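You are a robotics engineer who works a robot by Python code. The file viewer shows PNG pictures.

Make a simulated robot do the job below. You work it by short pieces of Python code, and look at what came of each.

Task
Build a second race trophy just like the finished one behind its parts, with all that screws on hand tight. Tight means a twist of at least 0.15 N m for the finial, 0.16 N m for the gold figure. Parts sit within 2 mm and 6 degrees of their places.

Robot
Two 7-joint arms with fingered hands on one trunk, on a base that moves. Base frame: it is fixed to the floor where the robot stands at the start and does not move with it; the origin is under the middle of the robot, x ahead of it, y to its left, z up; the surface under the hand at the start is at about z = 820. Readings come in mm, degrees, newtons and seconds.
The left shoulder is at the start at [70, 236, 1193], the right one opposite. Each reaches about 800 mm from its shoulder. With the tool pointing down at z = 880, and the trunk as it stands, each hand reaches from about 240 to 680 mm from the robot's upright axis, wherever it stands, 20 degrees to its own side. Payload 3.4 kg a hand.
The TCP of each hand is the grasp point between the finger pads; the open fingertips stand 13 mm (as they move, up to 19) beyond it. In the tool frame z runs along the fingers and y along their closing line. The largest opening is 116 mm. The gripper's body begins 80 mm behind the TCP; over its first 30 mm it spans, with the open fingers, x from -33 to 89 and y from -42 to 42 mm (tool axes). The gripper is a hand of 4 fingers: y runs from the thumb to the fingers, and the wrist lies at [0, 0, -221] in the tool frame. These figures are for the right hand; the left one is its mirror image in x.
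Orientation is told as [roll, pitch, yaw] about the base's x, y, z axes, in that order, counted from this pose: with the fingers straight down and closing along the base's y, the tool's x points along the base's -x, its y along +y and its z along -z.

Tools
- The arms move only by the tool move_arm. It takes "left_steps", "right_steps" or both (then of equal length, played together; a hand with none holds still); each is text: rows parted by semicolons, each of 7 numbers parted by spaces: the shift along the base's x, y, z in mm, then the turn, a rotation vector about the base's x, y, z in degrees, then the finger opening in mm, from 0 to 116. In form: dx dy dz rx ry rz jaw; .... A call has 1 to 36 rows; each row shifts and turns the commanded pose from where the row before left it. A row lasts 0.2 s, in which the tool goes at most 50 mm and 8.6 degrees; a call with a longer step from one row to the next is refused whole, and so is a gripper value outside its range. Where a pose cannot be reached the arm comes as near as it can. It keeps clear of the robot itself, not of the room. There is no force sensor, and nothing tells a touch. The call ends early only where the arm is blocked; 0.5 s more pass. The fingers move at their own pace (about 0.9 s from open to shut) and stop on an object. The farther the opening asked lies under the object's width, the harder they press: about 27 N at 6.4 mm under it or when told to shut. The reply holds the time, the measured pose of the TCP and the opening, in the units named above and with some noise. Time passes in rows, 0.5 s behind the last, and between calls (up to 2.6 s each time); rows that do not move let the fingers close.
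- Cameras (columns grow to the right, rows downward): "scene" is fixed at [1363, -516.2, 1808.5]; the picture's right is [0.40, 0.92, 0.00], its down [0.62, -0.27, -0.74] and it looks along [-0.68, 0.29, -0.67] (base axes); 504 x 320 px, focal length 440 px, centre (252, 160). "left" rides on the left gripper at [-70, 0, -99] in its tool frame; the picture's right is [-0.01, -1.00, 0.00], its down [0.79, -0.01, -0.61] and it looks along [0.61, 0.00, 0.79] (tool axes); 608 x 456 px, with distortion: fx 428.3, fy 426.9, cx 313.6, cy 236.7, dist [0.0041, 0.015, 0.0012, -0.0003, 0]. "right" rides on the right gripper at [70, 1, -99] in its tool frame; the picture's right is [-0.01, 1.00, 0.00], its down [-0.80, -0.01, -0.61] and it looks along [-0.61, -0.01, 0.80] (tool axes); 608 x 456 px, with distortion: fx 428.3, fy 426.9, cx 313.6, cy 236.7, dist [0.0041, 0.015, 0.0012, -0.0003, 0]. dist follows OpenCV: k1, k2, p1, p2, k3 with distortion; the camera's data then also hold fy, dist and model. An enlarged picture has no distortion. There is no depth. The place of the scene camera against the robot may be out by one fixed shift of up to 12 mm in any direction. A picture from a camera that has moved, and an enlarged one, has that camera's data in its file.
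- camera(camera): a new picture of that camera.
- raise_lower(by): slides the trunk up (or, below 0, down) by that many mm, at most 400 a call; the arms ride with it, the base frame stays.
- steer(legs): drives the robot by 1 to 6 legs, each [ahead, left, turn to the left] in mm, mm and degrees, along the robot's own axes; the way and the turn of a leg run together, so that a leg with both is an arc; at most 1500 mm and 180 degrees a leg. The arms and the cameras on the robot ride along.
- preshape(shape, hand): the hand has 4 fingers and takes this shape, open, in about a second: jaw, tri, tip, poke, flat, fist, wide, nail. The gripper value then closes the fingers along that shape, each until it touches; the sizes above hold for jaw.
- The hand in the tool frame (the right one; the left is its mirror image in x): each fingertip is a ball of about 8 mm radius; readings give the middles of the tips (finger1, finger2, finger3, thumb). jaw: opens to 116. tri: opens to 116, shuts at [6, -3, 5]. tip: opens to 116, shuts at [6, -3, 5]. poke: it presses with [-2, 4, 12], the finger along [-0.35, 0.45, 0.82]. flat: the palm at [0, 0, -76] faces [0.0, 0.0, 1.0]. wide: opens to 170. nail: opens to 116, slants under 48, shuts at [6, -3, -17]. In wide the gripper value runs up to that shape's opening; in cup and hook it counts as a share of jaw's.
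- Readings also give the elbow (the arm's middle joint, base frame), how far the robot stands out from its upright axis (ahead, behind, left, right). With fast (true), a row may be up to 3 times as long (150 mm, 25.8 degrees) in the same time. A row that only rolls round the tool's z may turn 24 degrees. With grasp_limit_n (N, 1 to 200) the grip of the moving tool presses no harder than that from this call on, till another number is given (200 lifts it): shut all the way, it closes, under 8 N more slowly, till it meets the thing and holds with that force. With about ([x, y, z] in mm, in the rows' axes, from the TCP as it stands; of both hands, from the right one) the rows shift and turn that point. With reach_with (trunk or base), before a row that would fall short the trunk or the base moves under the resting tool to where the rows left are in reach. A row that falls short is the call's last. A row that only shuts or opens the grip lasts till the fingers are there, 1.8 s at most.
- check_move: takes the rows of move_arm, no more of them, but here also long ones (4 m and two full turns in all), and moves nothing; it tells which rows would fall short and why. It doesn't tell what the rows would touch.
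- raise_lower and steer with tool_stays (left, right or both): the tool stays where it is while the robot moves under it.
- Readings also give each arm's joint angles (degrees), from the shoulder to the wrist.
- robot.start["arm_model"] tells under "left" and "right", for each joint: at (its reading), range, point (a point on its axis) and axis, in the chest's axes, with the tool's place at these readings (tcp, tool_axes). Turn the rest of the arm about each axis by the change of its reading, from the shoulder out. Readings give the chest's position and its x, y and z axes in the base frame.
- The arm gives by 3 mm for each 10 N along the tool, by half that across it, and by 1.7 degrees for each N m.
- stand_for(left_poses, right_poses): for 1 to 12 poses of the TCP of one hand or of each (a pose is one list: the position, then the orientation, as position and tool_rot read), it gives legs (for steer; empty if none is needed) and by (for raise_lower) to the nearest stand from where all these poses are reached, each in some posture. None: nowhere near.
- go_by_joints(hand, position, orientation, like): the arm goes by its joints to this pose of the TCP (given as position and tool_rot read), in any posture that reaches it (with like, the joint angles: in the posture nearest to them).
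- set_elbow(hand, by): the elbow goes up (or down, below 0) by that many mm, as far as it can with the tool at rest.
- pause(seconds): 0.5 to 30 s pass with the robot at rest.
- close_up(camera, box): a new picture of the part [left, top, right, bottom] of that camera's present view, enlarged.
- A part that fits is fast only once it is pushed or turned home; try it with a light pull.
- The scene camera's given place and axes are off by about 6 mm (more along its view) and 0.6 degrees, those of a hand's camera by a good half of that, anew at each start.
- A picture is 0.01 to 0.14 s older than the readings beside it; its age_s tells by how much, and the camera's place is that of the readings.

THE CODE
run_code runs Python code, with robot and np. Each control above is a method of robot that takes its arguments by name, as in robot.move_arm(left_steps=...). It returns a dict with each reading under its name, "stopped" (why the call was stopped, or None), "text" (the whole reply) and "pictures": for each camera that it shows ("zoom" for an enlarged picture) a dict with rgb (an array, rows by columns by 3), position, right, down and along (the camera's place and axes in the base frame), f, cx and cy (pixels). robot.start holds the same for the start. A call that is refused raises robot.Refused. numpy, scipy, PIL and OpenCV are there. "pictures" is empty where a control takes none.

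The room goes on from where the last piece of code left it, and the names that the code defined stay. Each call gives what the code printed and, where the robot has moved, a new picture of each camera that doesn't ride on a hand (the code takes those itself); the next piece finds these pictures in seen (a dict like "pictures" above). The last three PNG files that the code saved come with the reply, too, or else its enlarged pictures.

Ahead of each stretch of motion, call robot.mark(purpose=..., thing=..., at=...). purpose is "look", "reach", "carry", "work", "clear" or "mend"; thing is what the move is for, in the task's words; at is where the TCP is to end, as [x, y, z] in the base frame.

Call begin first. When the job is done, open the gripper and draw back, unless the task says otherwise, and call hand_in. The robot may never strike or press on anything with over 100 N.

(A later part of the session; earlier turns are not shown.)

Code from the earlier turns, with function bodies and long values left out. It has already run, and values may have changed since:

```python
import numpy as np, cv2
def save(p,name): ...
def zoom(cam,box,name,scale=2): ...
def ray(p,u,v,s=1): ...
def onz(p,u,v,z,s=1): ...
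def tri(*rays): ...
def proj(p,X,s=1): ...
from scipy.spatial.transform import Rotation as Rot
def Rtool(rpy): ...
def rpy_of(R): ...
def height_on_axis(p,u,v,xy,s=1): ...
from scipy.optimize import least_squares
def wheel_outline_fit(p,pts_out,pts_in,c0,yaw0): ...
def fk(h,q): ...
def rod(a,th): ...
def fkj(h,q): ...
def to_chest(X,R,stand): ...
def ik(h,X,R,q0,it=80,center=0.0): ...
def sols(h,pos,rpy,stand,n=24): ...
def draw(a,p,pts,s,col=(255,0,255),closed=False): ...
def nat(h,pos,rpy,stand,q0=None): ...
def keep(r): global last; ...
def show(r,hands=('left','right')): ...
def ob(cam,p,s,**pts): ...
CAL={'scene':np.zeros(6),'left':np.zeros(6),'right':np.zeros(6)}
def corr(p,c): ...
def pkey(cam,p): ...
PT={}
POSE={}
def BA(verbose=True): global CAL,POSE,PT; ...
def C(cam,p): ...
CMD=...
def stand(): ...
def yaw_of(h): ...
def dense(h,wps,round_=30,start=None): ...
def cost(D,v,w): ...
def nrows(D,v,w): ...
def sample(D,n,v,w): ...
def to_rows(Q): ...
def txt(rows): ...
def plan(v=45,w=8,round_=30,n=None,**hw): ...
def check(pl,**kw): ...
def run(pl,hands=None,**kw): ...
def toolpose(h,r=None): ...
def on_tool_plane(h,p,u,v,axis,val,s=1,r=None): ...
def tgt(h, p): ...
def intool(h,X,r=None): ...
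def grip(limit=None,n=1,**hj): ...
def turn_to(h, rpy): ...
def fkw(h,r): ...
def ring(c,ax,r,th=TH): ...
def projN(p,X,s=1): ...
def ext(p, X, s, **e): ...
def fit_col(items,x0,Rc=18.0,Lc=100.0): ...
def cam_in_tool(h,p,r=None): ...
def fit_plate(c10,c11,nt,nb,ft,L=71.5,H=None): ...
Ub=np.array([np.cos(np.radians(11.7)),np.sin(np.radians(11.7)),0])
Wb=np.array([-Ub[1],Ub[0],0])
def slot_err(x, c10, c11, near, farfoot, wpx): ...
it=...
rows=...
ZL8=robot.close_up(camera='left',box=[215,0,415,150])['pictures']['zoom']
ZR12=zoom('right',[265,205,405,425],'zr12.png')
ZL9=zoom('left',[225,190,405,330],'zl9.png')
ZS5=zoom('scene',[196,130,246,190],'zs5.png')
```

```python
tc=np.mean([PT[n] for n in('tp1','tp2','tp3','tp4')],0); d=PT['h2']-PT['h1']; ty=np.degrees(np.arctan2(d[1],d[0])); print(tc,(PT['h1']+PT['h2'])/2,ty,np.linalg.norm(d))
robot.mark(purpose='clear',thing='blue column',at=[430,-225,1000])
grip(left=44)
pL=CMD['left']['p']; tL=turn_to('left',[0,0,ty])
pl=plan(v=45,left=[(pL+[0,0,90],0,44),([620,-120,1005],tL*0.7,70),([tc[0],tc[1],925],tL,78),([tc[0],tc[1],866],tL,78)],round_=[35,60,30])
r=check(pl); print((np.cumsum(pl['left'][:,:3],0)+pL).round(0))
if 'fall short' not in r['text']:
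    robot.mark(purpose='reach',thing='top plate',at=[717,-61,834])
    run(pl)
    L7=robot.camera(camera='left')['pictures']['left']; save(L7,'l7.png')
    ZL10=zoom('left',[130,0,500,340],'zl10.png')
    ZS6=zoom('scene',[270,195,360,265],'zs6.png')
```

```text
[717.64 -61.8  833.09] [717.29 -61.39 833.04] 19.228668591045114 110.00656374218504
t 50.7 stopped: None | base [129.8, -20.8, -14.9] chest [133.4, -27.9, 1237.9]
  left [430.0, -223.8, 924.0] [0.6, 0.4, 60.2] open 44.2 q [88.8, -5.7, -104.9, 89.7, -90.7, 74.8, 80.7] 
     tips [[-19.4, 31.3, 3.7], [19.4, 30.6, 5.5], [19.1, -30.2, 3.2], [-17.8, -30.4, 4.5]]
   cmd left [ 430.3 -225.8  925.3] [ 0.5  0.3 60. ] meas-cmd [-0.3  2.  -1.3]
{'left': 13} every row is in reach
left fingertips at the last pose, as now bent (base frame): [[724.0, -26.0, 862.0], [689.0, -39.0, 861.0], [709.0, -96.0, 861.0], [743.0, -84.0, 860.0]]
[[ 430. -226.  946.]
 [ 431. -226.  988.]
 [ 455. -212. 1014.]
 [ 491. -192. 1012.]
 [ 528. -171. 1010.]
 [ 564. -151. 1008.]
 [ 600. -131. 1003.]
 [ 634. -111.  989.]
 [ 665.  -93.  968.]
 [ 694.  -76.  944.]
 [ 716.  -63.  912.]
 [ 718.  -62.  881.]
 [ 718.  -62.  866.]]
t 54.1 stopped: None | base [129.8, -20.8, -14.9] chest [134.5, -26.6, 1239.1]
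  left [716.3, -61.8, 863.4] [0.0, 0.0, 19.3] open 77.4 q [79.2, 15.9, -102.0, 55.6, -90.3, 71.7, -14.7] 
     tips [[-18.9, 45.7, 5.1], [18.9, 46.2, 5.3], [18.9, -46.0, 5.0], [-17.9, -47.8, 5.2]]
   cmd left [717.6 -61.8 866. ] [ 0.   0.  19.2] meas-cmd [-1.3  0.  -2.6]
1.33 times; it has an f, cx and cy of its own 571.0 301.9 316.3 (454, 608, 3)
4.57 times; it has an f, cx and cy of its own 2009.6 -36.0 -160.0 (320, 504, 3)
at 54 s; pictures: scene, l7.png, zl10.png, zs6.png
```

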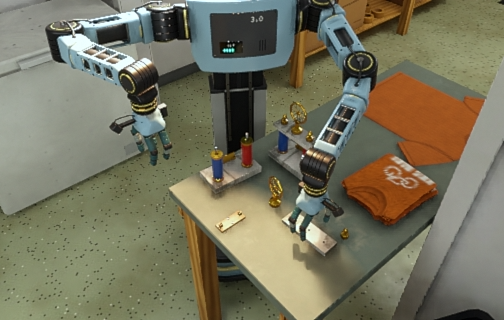

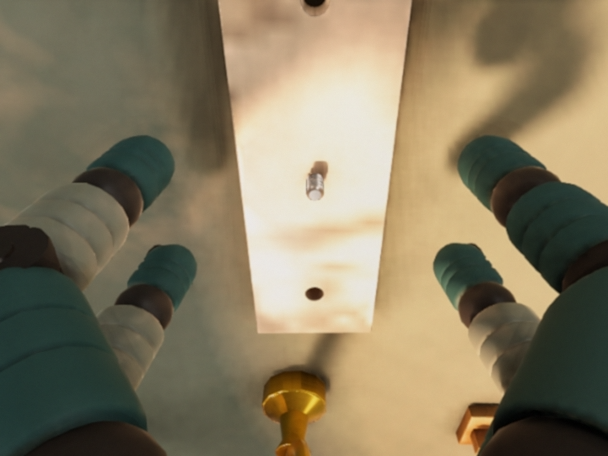

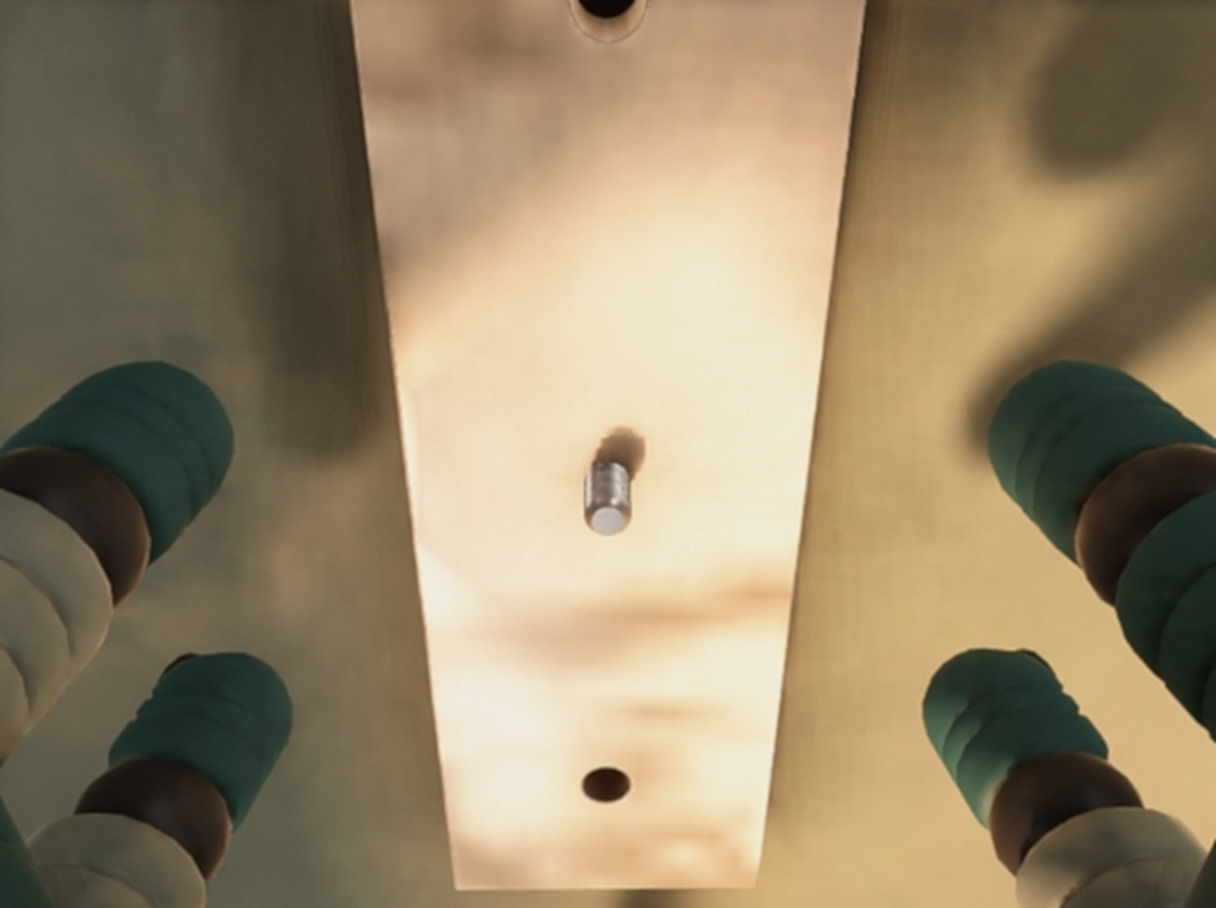

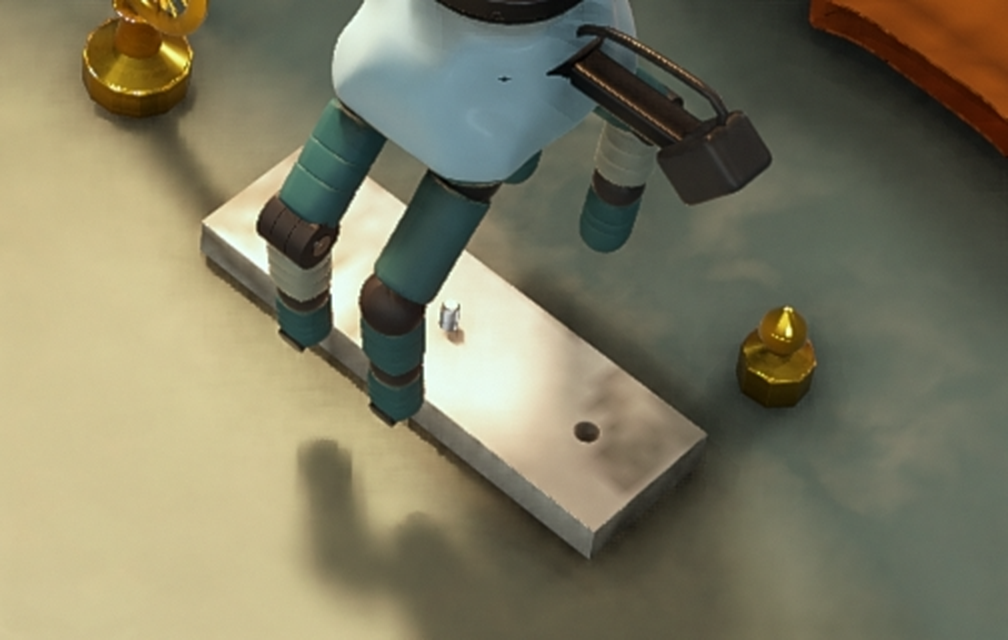

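```python
ob('left',ZL10,2,h1=(606,784.5),tp1=(755,887),tp2=(455,889))
ob('scene',ZS6,2,h2=(586.5,432),tp3=(707,436),tp4=(594,528),tp1=(201,222),f2t=(787,309))
BA(False)
ct=cam_in_tool('left',ZL10); print(ct['position'],ct['along'],ct['right'])
for z in (29,30,31,32,33):
    a=onz(ct,606,784.5,z,2); b=onz(ct,608.5,42,z,2); c1=onz(ct,755,887,z,2); c2=onz(ct,455,889,z,2); e1=onz(ct,351,0,z,2); e2=onz(ct,866,0,z,2)
    print(z,'far hole',a,'near hole edge',b,'spacing',np.linalg.norm(a-b)+3.9,'width',np.linalg.norm(c1-c2).round(2),(e1-e2)[1].round(2),'mid',(c1+c2)/2,(e1+e2)/2)
print('tips', [onz(ct,u,v,5.1,2) for u,v in ((234,438),(988,438),(294,715),(923,710))])
print('stud top',height_on_axis(C('left',ZL10),608,521,(PT['h1'][:2]+PT['h2'][:2])/2,2),PT['h1'],POSE[pkey('left',ZL10)],fkw('left',last)[0])
```

```text
scene [ 1.77  7.02 -0.19 -0.04  0.02  0.05] +- [2.39 2.98 2.43 0.11 0.1  0.07]
left [-0.8  -2.12 -2.66  0.31  0.05  0.7 ] +- [0.77 1.57 1.99 0.1  0.1  0.09]
right [-0.39 -1.57 -4.85 -0.03 -0.22 -0.17] +- [0.61 1.5  1.94 0.07 0.09 0.09]
[ -75.55    0.54 -100.32] [ 0.6  -0.01  0.8 ] [-0.   -1.   -0.01]
29 far hole [52.17 -1.24 29.  ] near hole edge [-53.4  -1.2  29. ] spacing 109.47472890736668 width 51.24 51.54 mid [76.8  -1.17 29.  ] [-57.19  -1.23  29.  ]
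30 far hole [53.16 -1.25 30.  ] near hole edge [-53.23  -1.21  30.  ] spacing 110.29109673303903 width 51.63 51.93 mid [77.98 -1.18 30.  ] [-57.05  -1.24  30.  ]
31 far hole [54.15 -1.27 31.  ] near hole edge [-53.06  -1.22  31.  ] spacing 111.10746455871137 width 52.03 52.33 mid [79.15 -1.19 31.  ] [-56.9   -1.26  31.  ]
32 far hole [55.14 -1.28 32.  ] near hole edge [-52.89  -1.24  32.  ] spacing 111.9238323843837 width 52.42 52.73 mid [80.33 -1.21 32.  ] [-56.76  -1.27  32.  ]
33 far hole [56.12 -1.3  33.  ] near hole edge [-52.72  -1.25  33.  ] spacing 112.74020021005603 width 52.82 53.13 mid [81.51 -1.22 33.  ] [-56.62  -1.29  33.  ]
tips [array([-21.04,  37.23,   5.1 ]), array([-20.79, -40.07,   5.1 ]), array([16.47, 37.17,  5.1 ]), array([ 16.17, -39.67,   5.1 ])]
stud top [717.44 -61.73 842.69] [665.48 -79.75 833.03] [-0.87  0.23  0.27 -0.01 -0.03  0.  ] [714.26 -60.02 866.2 ]
at 54 s; pictures: none, as the robot has not moved
```

```python
run({'left':np.array([[0,0,-10,0,0,0,74],[0,0,-11,0,0,0,68],[0,0,-5.5,0,0,0,64],[0,0,-2.2,0,0,0,62]],float)})
ZL10=zoom('left',[130,0,500,380],'zl10.png')
ZS6=zoom('scene',[280,205,340,250],'zs6.png')
print(fkw('left',last)[0])
```

```text
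t 55.5 stopped: None | base [129.8, -20.8, -14.9] chest [134.5, -26.8, 1239.1]
  left [716.9, -62.6, 836.0] [0.0, 0.0, 19.3] open 62.0 q [76.1, 13.4, -102.5, 50.6, -90.8, 69.2, -16.7] 
     tips [[-19.2, 38.9, 5.9], [19.2, 39.4, 5.5], [18.7, -38.1, 4.8], [-18.0, -39.4, 6.1]]
   cmd left [717.6 -61.8 837.3] [ 0.   0.  19.2] meas-cmd [-0.7 -0.8 -1.3]
1.19 times; it has an f, cx and cy of its own 511.0 302.1 283.1 (454, 608, 3)
7.11 times; it has an f, cx and cy of its own 3126.0 -160.4 -320.0 (320, 504, 3)
[714.67 -60.85 838.65]
at 56 s; pictures: scene, zl10.png, zs6.png
```

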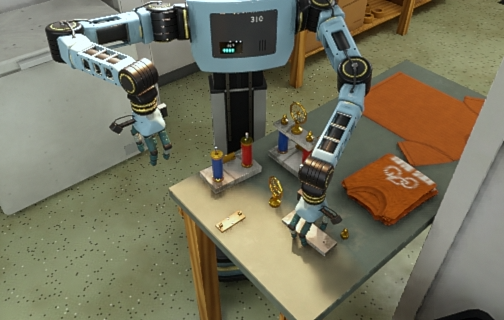

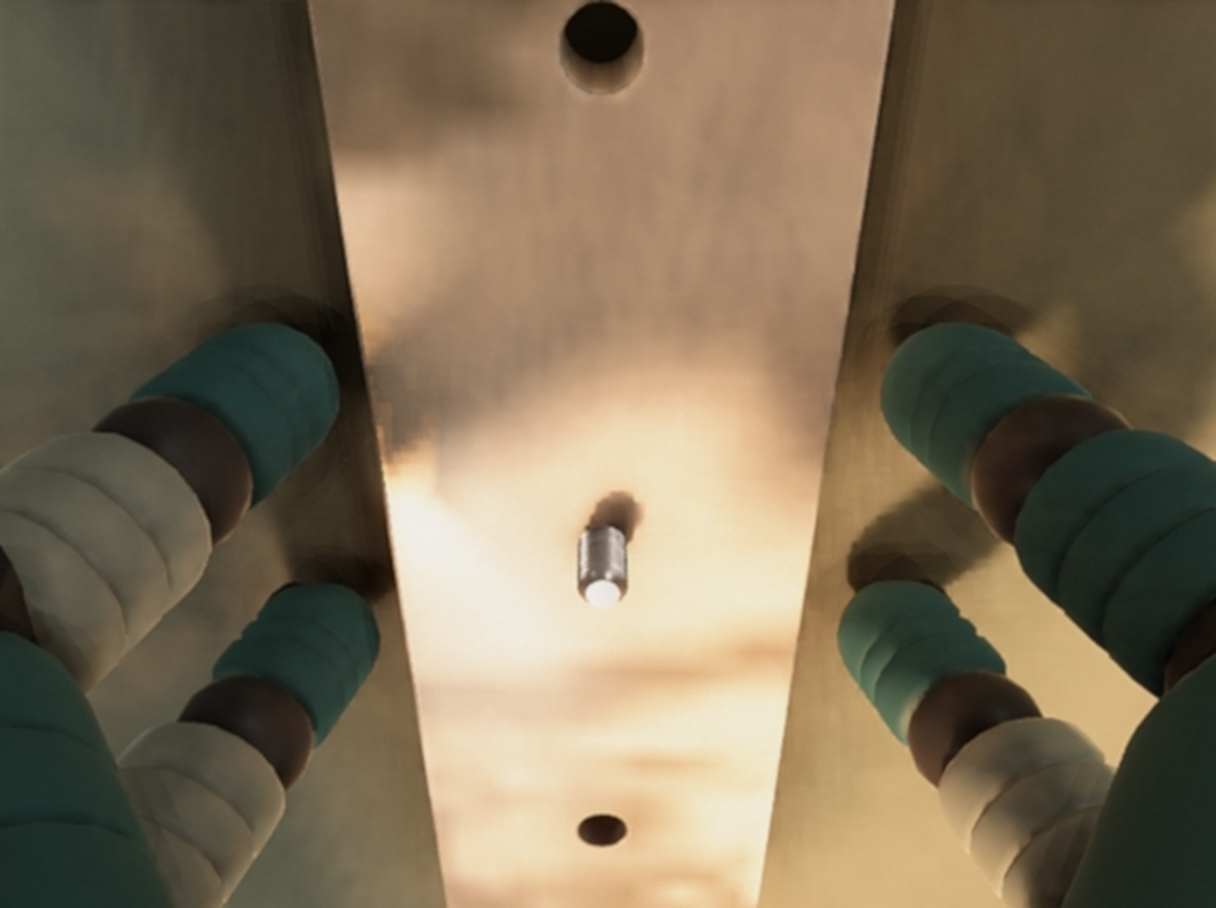

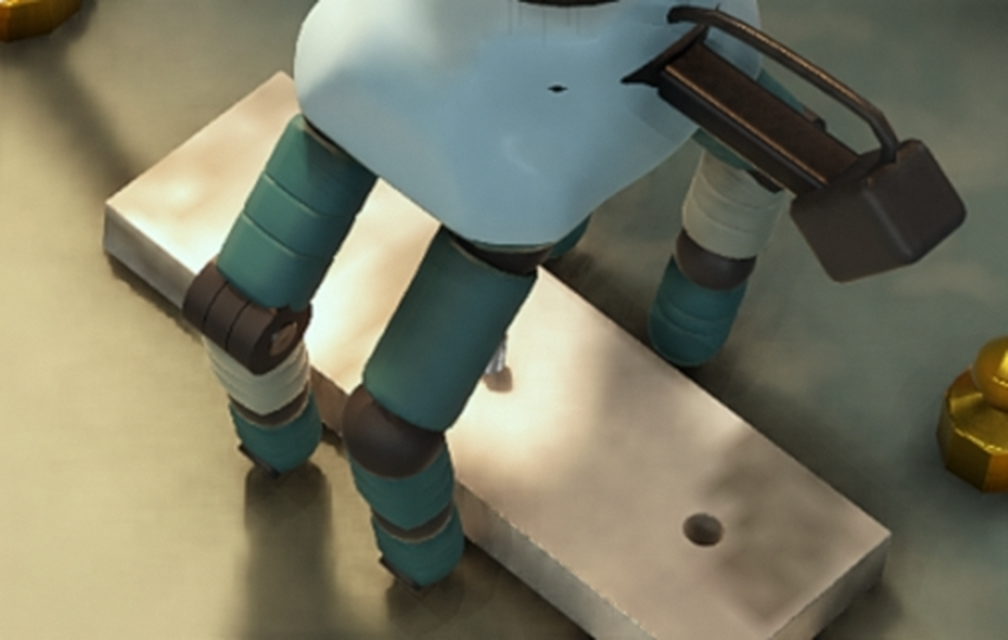

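```python
ct=cam_in_tool('left',ZL10)
for z in (0,1,2,3):
    a=onz(ct,602.5,830,z,2); b=onz(ct,601.5,48,z,2); print(z,a,b,np.linalg.norm(a-b))
ob('left',ZL10,2,h1=(602.5,830),h2=(601.5,48)); BA(False)
cs=C('scene',ZS6); cl=C('left',ZL10)
print(tri(ray(cs,423,546,2),ray(cl,948,388,2)),tri(ray(cs,281,433,2),ray(cl,890,634,2)),tri(ray(cs,687,328,2),ray(cl,274,388,2)),PT['h1'], height_on_axis(cs,105,248,PT['tp1'][:2],2))
```

```text
0 [53.32  1.07  0.  ] [-55.68   1.45   0.  ] 109.00207237655962
1 [54.58  1.06  1.  ] [-55.5    1.44   1.  ] 110.08323688475849
2 [55.84  1.05  2.  ] [-55.32   1.43   2.  ] 111.16440139295734
3 [57.1   1.04  3.  ] [-55.14   1.43   3.  ] 112.24556590115621
scene [ 1.9   6.48  0.56 -0.06  0.02  0.04] +- [2.36 2.9  2.4  0.11 0.1  0.07]
left [-0.68 -2.04 -2.34  0.33  0.05  0.71] +- [0.75 1.54 1.95 0.1  0.1  0.09]
right [-0.35 -1.43 -4.84 -0.03 -0.21 -0.18] +- [0.6  1.48 1.92 0.07 0.09 0.09]
(array([748.5, -92.8, 829.6]), array([0.2, 0.2])) (array([ 713.2, -105.1,  829.4]), array([0.4, 0.4])) (array([723.3, -19.9, 830.6]), array([0., 0.])) [665.3  -79.89 833.43] [ 650.67 -111.75  818.98]
at 56 s; pictures: none, as the robot has not moved
```

```python
run({'left':np.array([[-0.6,1.7,-1.0,0,0,0,58],[0,0,0,0,0,0,0]],float)},grasp_limit_n=22)
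ZL10=zoom('left',[130,0,500,380],'zl10.png')
```

```text
t 57.1 stopped: None | base [129.8, -20.8, -14.9] chest [134.8, -26.8, 1239.1]
  left [716.2, -60.8, 836.1] [0.1, 0.1, 19.5] open 46.9 q [76.1, 14.0, -102.6, 51.4, -90.9, 69.1, -16.4] 
     tips [[-18.3, 30.1, 4.1], [19.7, 30.0, 4.7], [19.5, -30.5, 4.4], [-18.6, -31.7, 3.7]]
   cmd left [717.  -60.1 836.3] [ 0.   0.  19.2] meas-cmd [-0.8 -0.7 -0.2]
1.19 times; it has an f, cx and cy of its own 511.0 302.1 283.1 (454, 608, 3)
at 57 s; pictures: scene, zl10.png
```

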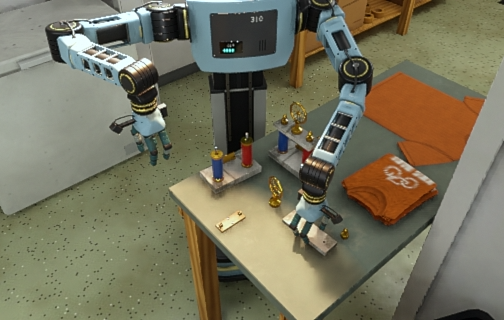

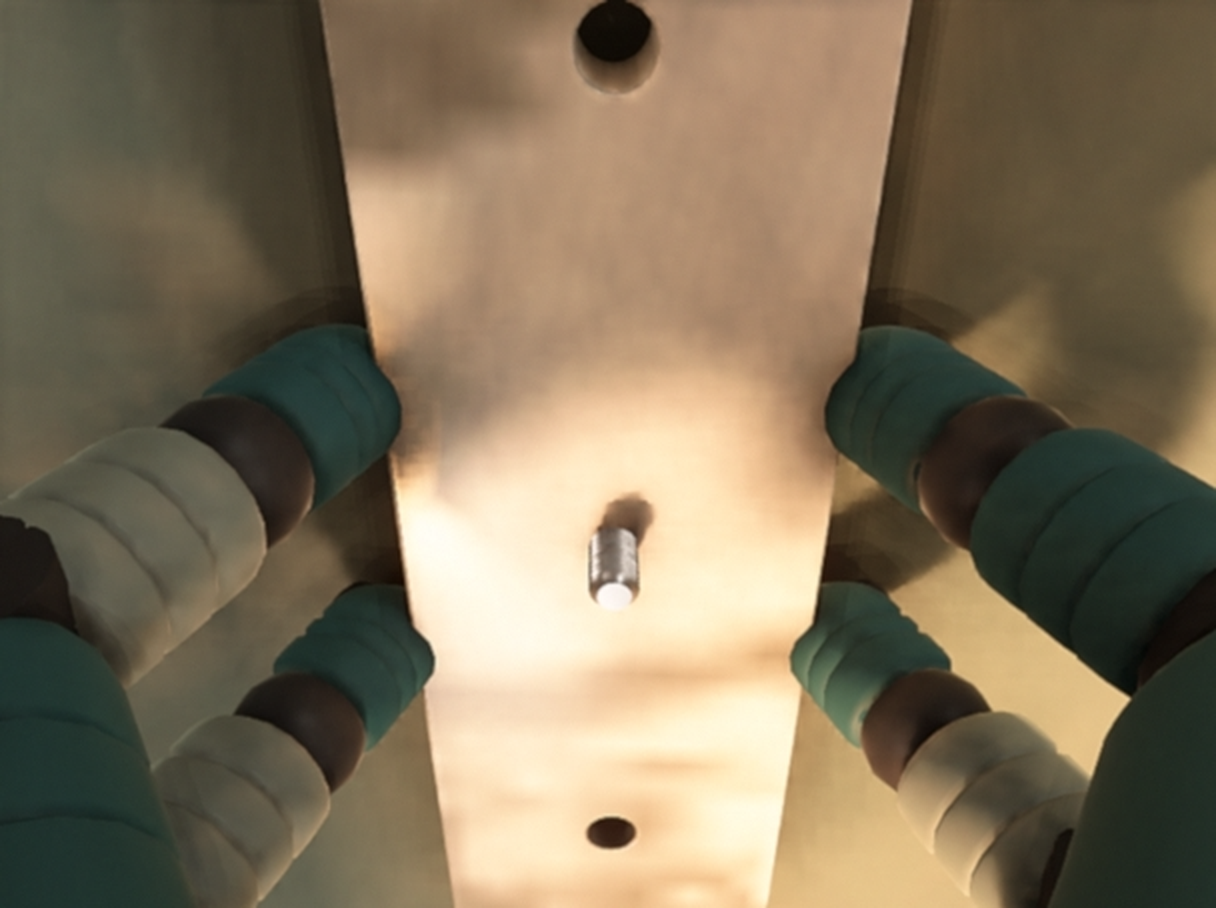

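```python
robot.mark(purpose='carry',thing='top plate',at=[419,-171,1000])
run({'left':np.array([[0,0,z,0,0,0,0] for z in (3,7,12,10)],float)})
ZL10=zoom('left',[130,0,500,380],'zl10.png')
ZS6=zoom('scene',[270,195,360,265],'zs6.png')
```

```text
t 58.4 stopped: None | base [129.8, -20.8, -14.9] chest [134.9, -26.7, 1239.1]
  left [715.0, -60.1, 869.1] [0.0, 0.0, 19.5] open 47.1 q [79.7, 16.9, -101.8, 57.5, -90.6, 72.0, -13.9] 
     tips [[-18.3, 30.1, 4.1], [19.7, 30.0, 4.7], [19.5, -30.5, 4.4], [-18.6, -31.7, 3.7]]
   cmd left [717.  -60.1 868.3] [ 0.   0.  19.2] meas-cmd [-2.   0.   0.8]
1.19 times; it has an f, cx and cy of its own 511.0 302.1 283.1 (454, 608, 3)
4.57 times; it has an f, cx and cy of its own 2009.6 -36.0 -160.0 (320, 504, 3)
at 58 s; pictures: scene, zl10.png, zs6.png
```

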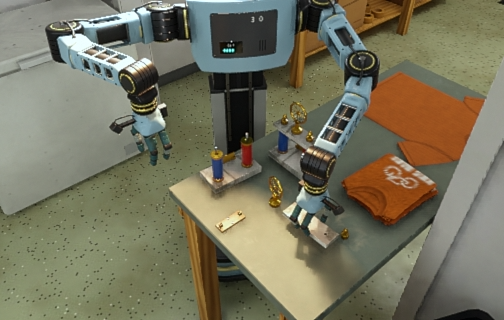

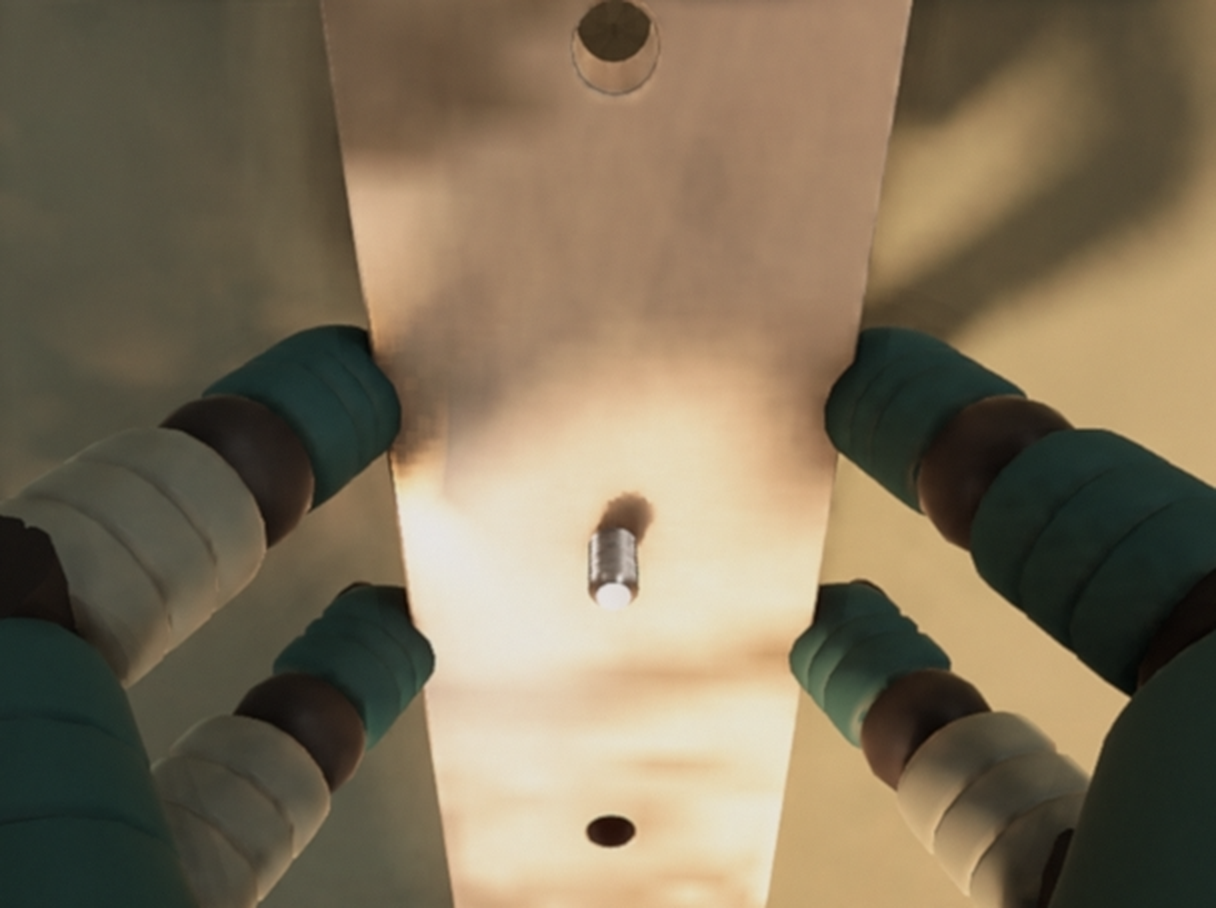

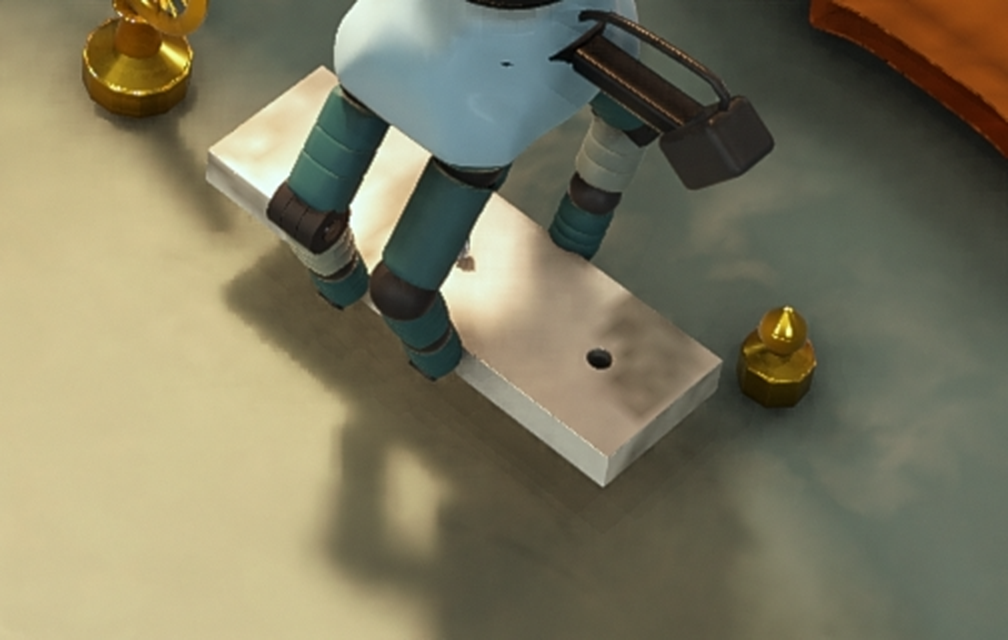

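```python
mid=(PT['rLt']+PT['rRt'])/2; d=PT['rLt']-PT['rRt']; by=np.degrees(np.arctan2(d[1],d[0])); print(mid,by,np.linalg.norm(d))
pL=CMD['left']['p']; tz=by-19.3
pl=plan(v=40,w=7.5,left=[(pL+[-5,-5,115],12,0),([540,-140,1030],tz*0.72,0),([mid[0]+0.5,mid[1],1030],tz,0),([mid[0]+0.5,mid[1],1006],tz,0)],round_=[55,60,20])
r=check(pl); print(np.c_[np.cumsum(pl['left'][:,:3],0)+pL,np.cumsum(pl['left'][:,5])].round(0))
if 'fall short' not in r['text']:
    run(pl)
    ZL10=zoom('left',[130,0,500,380],'zl10.png')
    ZR12=zoom('right',[245,270,405,430],'zr12.png')
    ZS5=zoom('scene',[196,110,270,180],'zs5.png')
```

```text
[ 419.17 -171.33  968.9 ] 101.57558969506756 109.882116613772
{'left': 14} every row is in reach
left fingertips at the last pose, as now bent (base frame): [[386.0, -158.0, 1001.0], [393.0, -195.0, 1001.0], [453.0, -183.0, 1001.0], [446.0, -147.0, 1001.0]]
[[ 716.  -61.  888.    2.]
 [ 714.  -63.  927.    6.]
 [ 706.  -67.  964.   12.]
 [ 685.  -77.  987.   19.]
 [ 659.  -88.  998.   26.]
 [ 633. -100. 1005.   34.]
 [ 606. -111. 1012.   41.]
 [ 579. -123. 1019.   48.]
 [ 550. -134. 1025.   56.]
 [ 518. -145. 1029.   63.]
 [ 481. -155. 1030.   70.]
 [ 444. -165. 1030.   78.]
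 [ 420. -171. 1020.   82.]
 [ 420. -171. 1006.   82.]]
t 61.7 stopped: None | base [129.8, -20.8, -14.9] chest [135.0, -27.8, 1240.0]
  left [418.7, -170.0, 1005.4] [-0.2, 0.0, 101.6] open 47.0 q [99.5, 5.3, -98.8, 107.9, -83.6, 79.8, 127.8] 
     tips [[-18.3, 30.1, 4.1], [19.7, 30.0, 4.7], [19.5, -30.5, 4.4], [-18.6, -31.7, 3.7]]
   cmd left [ 419.7 -171.3 1006. ] [  0.    0.  101.5] meas-cmd [-1.   1.3 -0.6]
1.19 times; it has an f, cx and cy of its own 511.0 302.1 283.1 (454, 608, 3)
2.84 times; it has an f, cx and cy of its own 1216.3 271.5 -94.8 (454, 608, 3)
4.57 times; it has an f, cx and cy of its own 2009.6 338.9 228.6 (320, 504, 3)
at 62 s; pictures: scene, zl10.png, zr12.png, zs5.png
```

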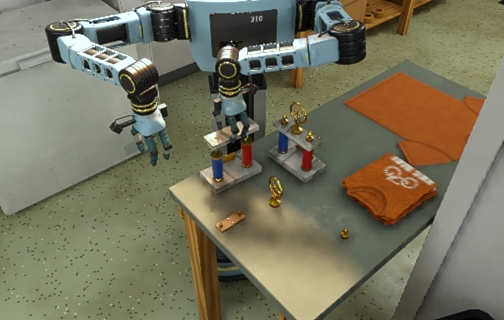

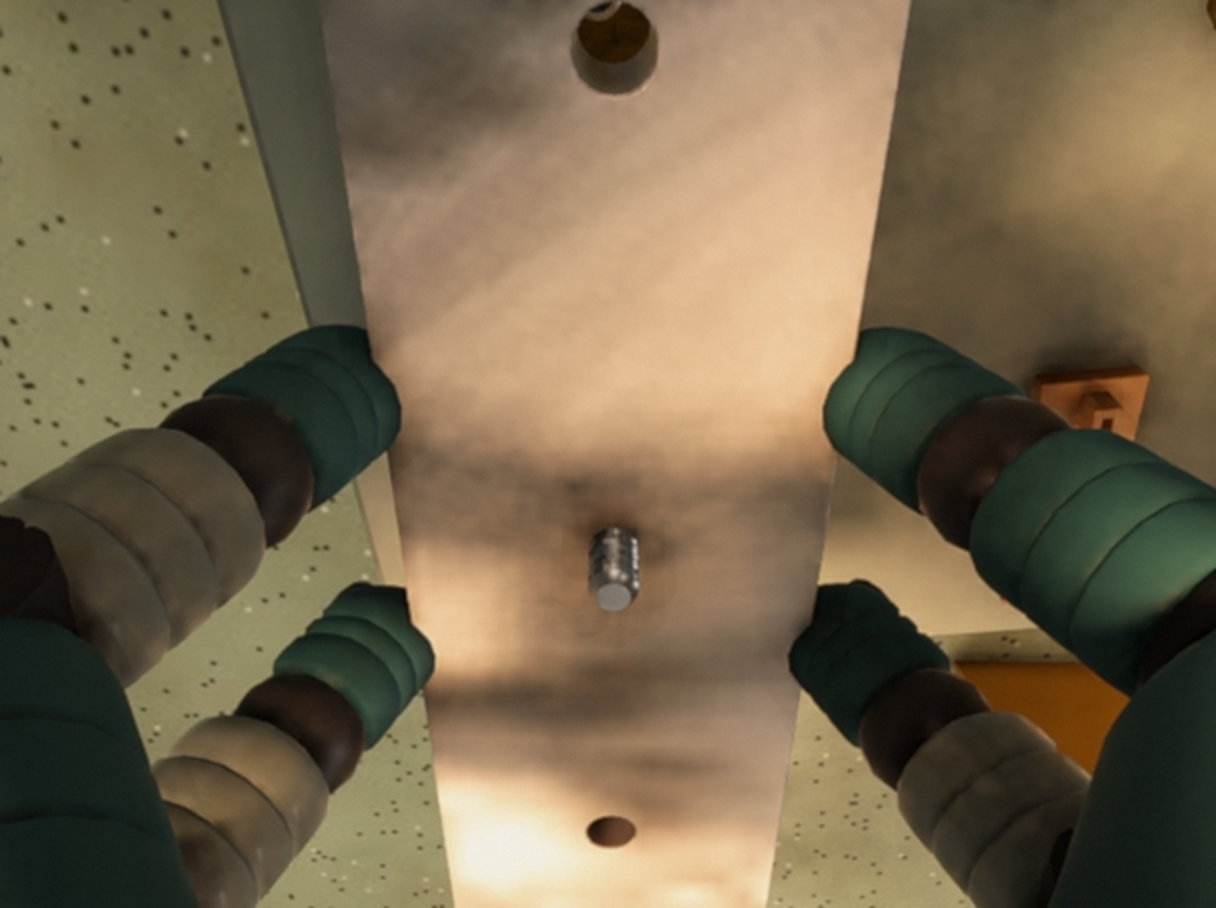

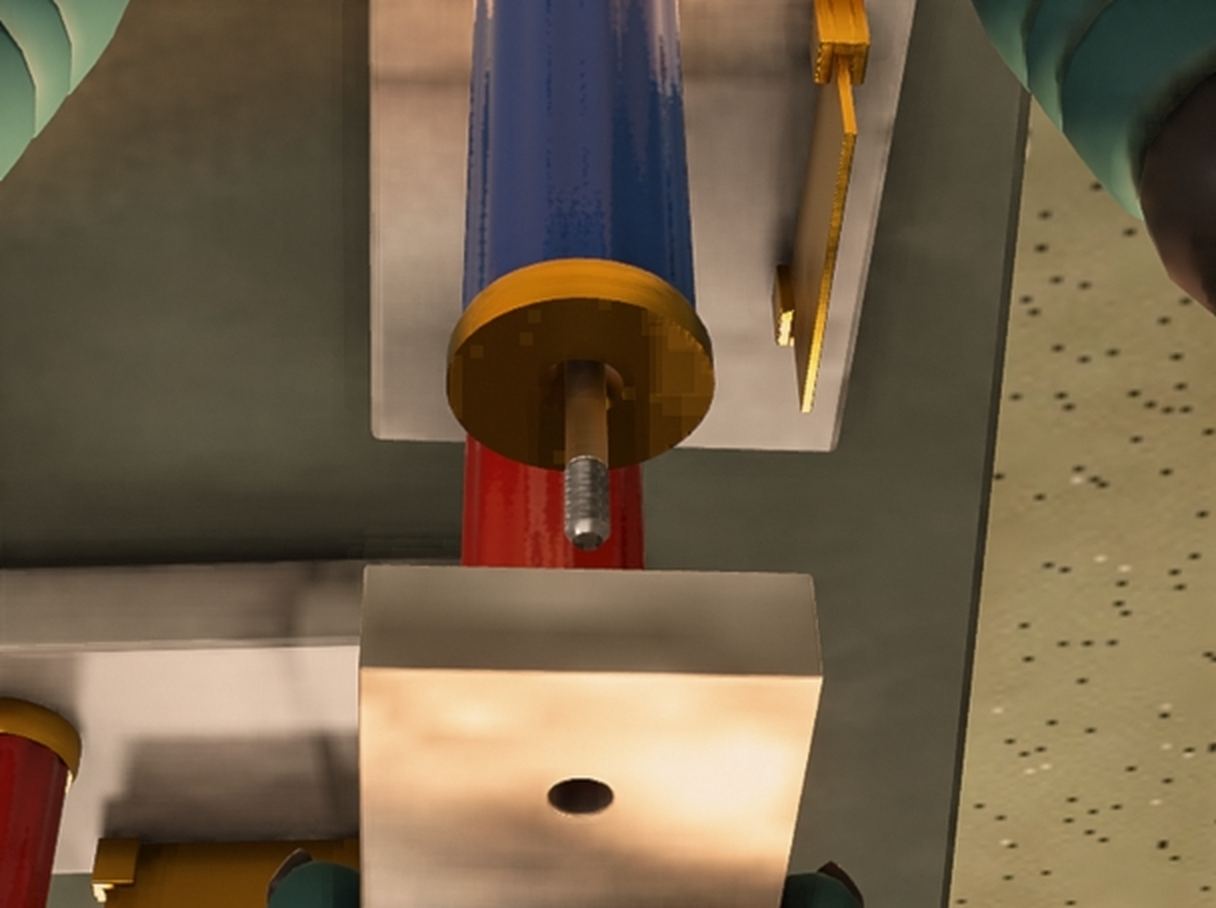

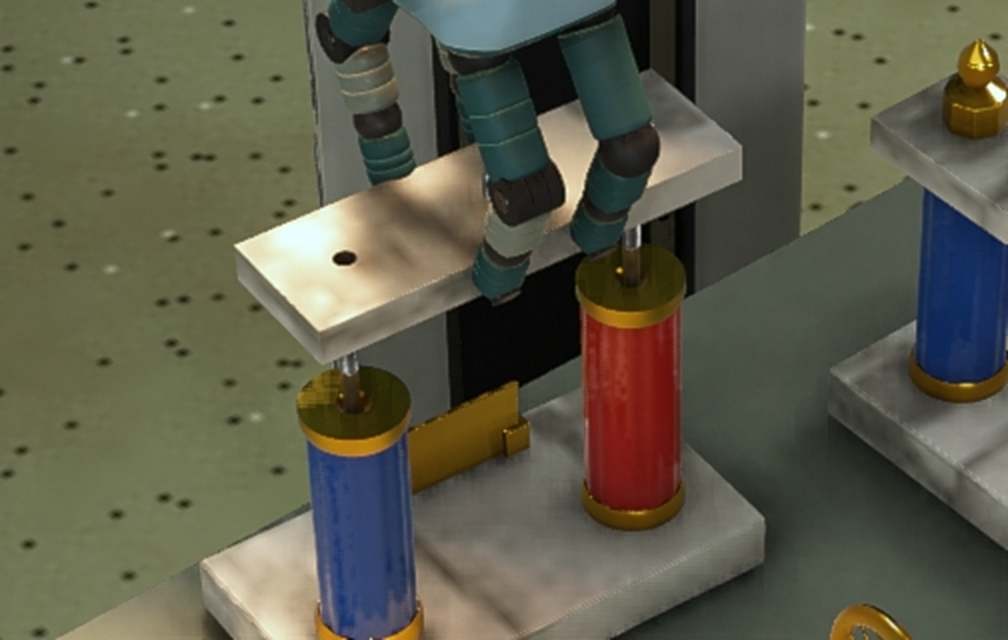

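```python
ZL11=zoom('left',[265,0,367,76],'zl11.png')
ob('right',ZR12,2,rRt=(587,540),bBL=(372,438),bFL=(836,451))
BA(False)
def fit_top(items,x0,verbose=True):
    def res(x):
        Rm=Rot.from_euler('ZYX',x[3:6],degrees=True).as_matrix(); Lh,Wh,T=x[6:9]; out=[]
        M=dict(RF=(-Lh,Wh,0),RB=(-Lh,-Wh,0),LF=(Lh,Wh,0),LB=(Lh,-Wh,0),hR=(-55,0,0),hL=(55,0,0))
        for k in('RF','RB','LF','LB'): M[k+'b']=(M[k][0],M[k][1],-T)
        for p,s,wgt,pts in items:
            for n,uv in pts.items():
                X=x[:3]+Rm@np.array(M[n]); out+=list((proj(p,X,s)-uv)/s/p['f']*np.linalg.norm(X-p['position'])*wgt)
        return np.r_[out,(x[6:9]-[79.8,25.85,13.4])*1]
    r=least_squares(res,x0); x=r.x; Rm=Rot.from_euler('ZYX',x[3:6],degrees=True).as_matrix()
    print('top',x.round(2),'rms',np.sqrt(np.mean(r.fun**2)).round(2),np.abs(r.fun).max().round(2))
    for n,sx,rn in(('R',-55,'rRt'),('L',55,'rLt')):
        e=PT[rn]-(x[:3]+Rm@[sx,0,-x[8]]); print('  rod-hole',n,'u',(e@Ub).round(2),'w',(e@Wb).round(2),'z',e[2].round(2))
    return x
it=[(C('scene',ZS5),2,0.7,dict(RF=(235,246),RB=(322,332),LB=(742,146),LF=(652,71),RBb=(323,365),LBb=(742,178),hR=(344.5,258))),
    (C('right',ZR12),2,1,dict(RB=(360,668),RF=(823,677),RBb=(364,564),RFb=(813,574),hR=(580.5,796)))]
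xt=fit_top(it,[419,-171,1004,101.6,0,0,79.8,25.85,13.4])
print(proj(C('right',ZR12),PT['rRt'],2), POSE[pkey('right',ZR12)])
cl=corr(ZL10,CAL['left']); print(onz(cl,614.5,48,xt[2],2),onz(cl,611,831,xt[2],2))
```

```text
5.96 times; it has an f, cx and cy of its own 2553.5 289.6 1415.3 (454, 608, 3)
scene [ 2.23  6.2   0.56 -0.07  0.    0.03] +- [2.34 2.86 2.37 0.1  0.1  0.07]
left [-0.75 -2.05 -2.31  0.33  0.06  0.69] +- [0.74 1.54 1.94 0.1  0.1  0.09]
right [-0.28 -1.44 -4.78 -0.04 -0.21 -0.21] +- [0.58 1.47 1.91 0.07 0.09 0.08]
top [ 420.13 -170.37 1004.06  101.69   -0.2    -0.4    79.79   25.82   13.38] rms 0.16 0.43
  rod-hole R u -1.28 w -0.73 z -21.62
  rod-hole L u -1.1 w -0.87 z -21.98
[587.75 539.37] [ 0.53  0.18  0.13 -0.04  0.03 -0.02]
[ 410.58 -116.2  1004.06] [ 432.59 -223.68 1004.06]
at 62 s; pictures: zl11.png
```

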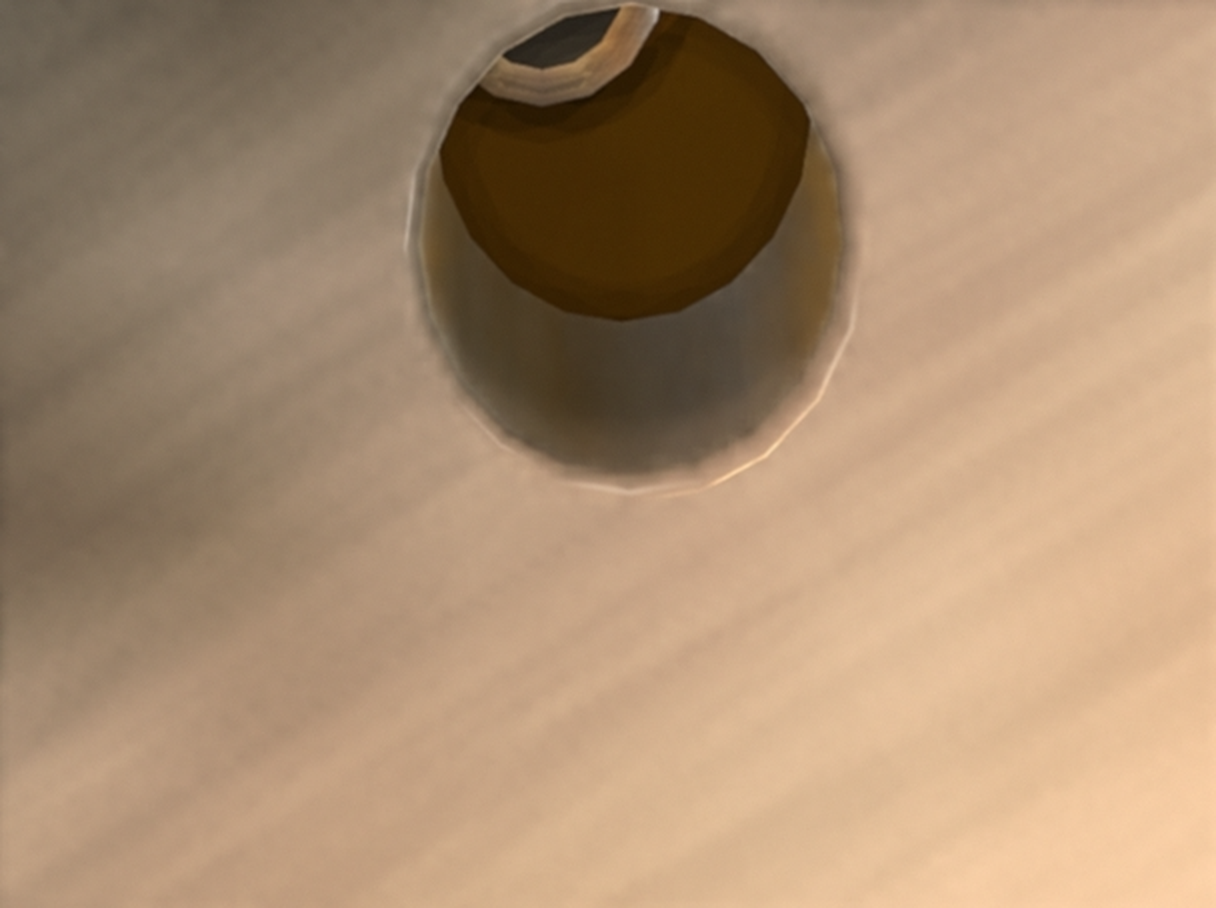

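```python
d=-1.1*Ub-0.7*Wb
run({'left':np.array([[d[0]*.6,d[1]*.6,-10,0,0,0.12,0],[d[0]*.4,d[1]*.4,-8.5,0,0,0.08,0]],float)})
ZL11=zoom('left',[265,0,367,76],'zl11.png')
ZR12=zoom('right',[245,270,405,430],'zr12.png')
ZS5=zoom('scene',[196,110,270,180],'zs5.png')
```

```text
t 62.6 stopped: None | base [129.8, -20.8, -14.9] chest [134.6, -28.1, 1240.0]
  left [418.3, -172.2, 986.7] [-0.2, 0.0, 101.5] open 47.0 q [97.8, 4.6, -101.0, 107.3, -85.8, 78.0, 128.0] 
     tips [[-18.3, 30.1, 4.1], [19.7, 30.0, 4.7], [19.5, -30.5, 4.4], [-18.6, -31.7, 3.7]]
   cmd left [ 418.7 -172.2  987.5] [  0.    0.  101.7] meas-cmd [-0.4  0.  -0.8]
5.96 times; it has an f, cx and cy of its own 2553.5 289.6 1415.3 (454, 608, 3)
2.84 times; it has an f, cx and cy of its own 1216.3 271.5 -94.8 (454, 608, 3)
4.57 times; it has an f, cx and cy of its own 2009.6 338.9 228.6 (320, 504, 3)
at 63 s; pictures: scene, zl11.png, zr12.png, zs5.png
```

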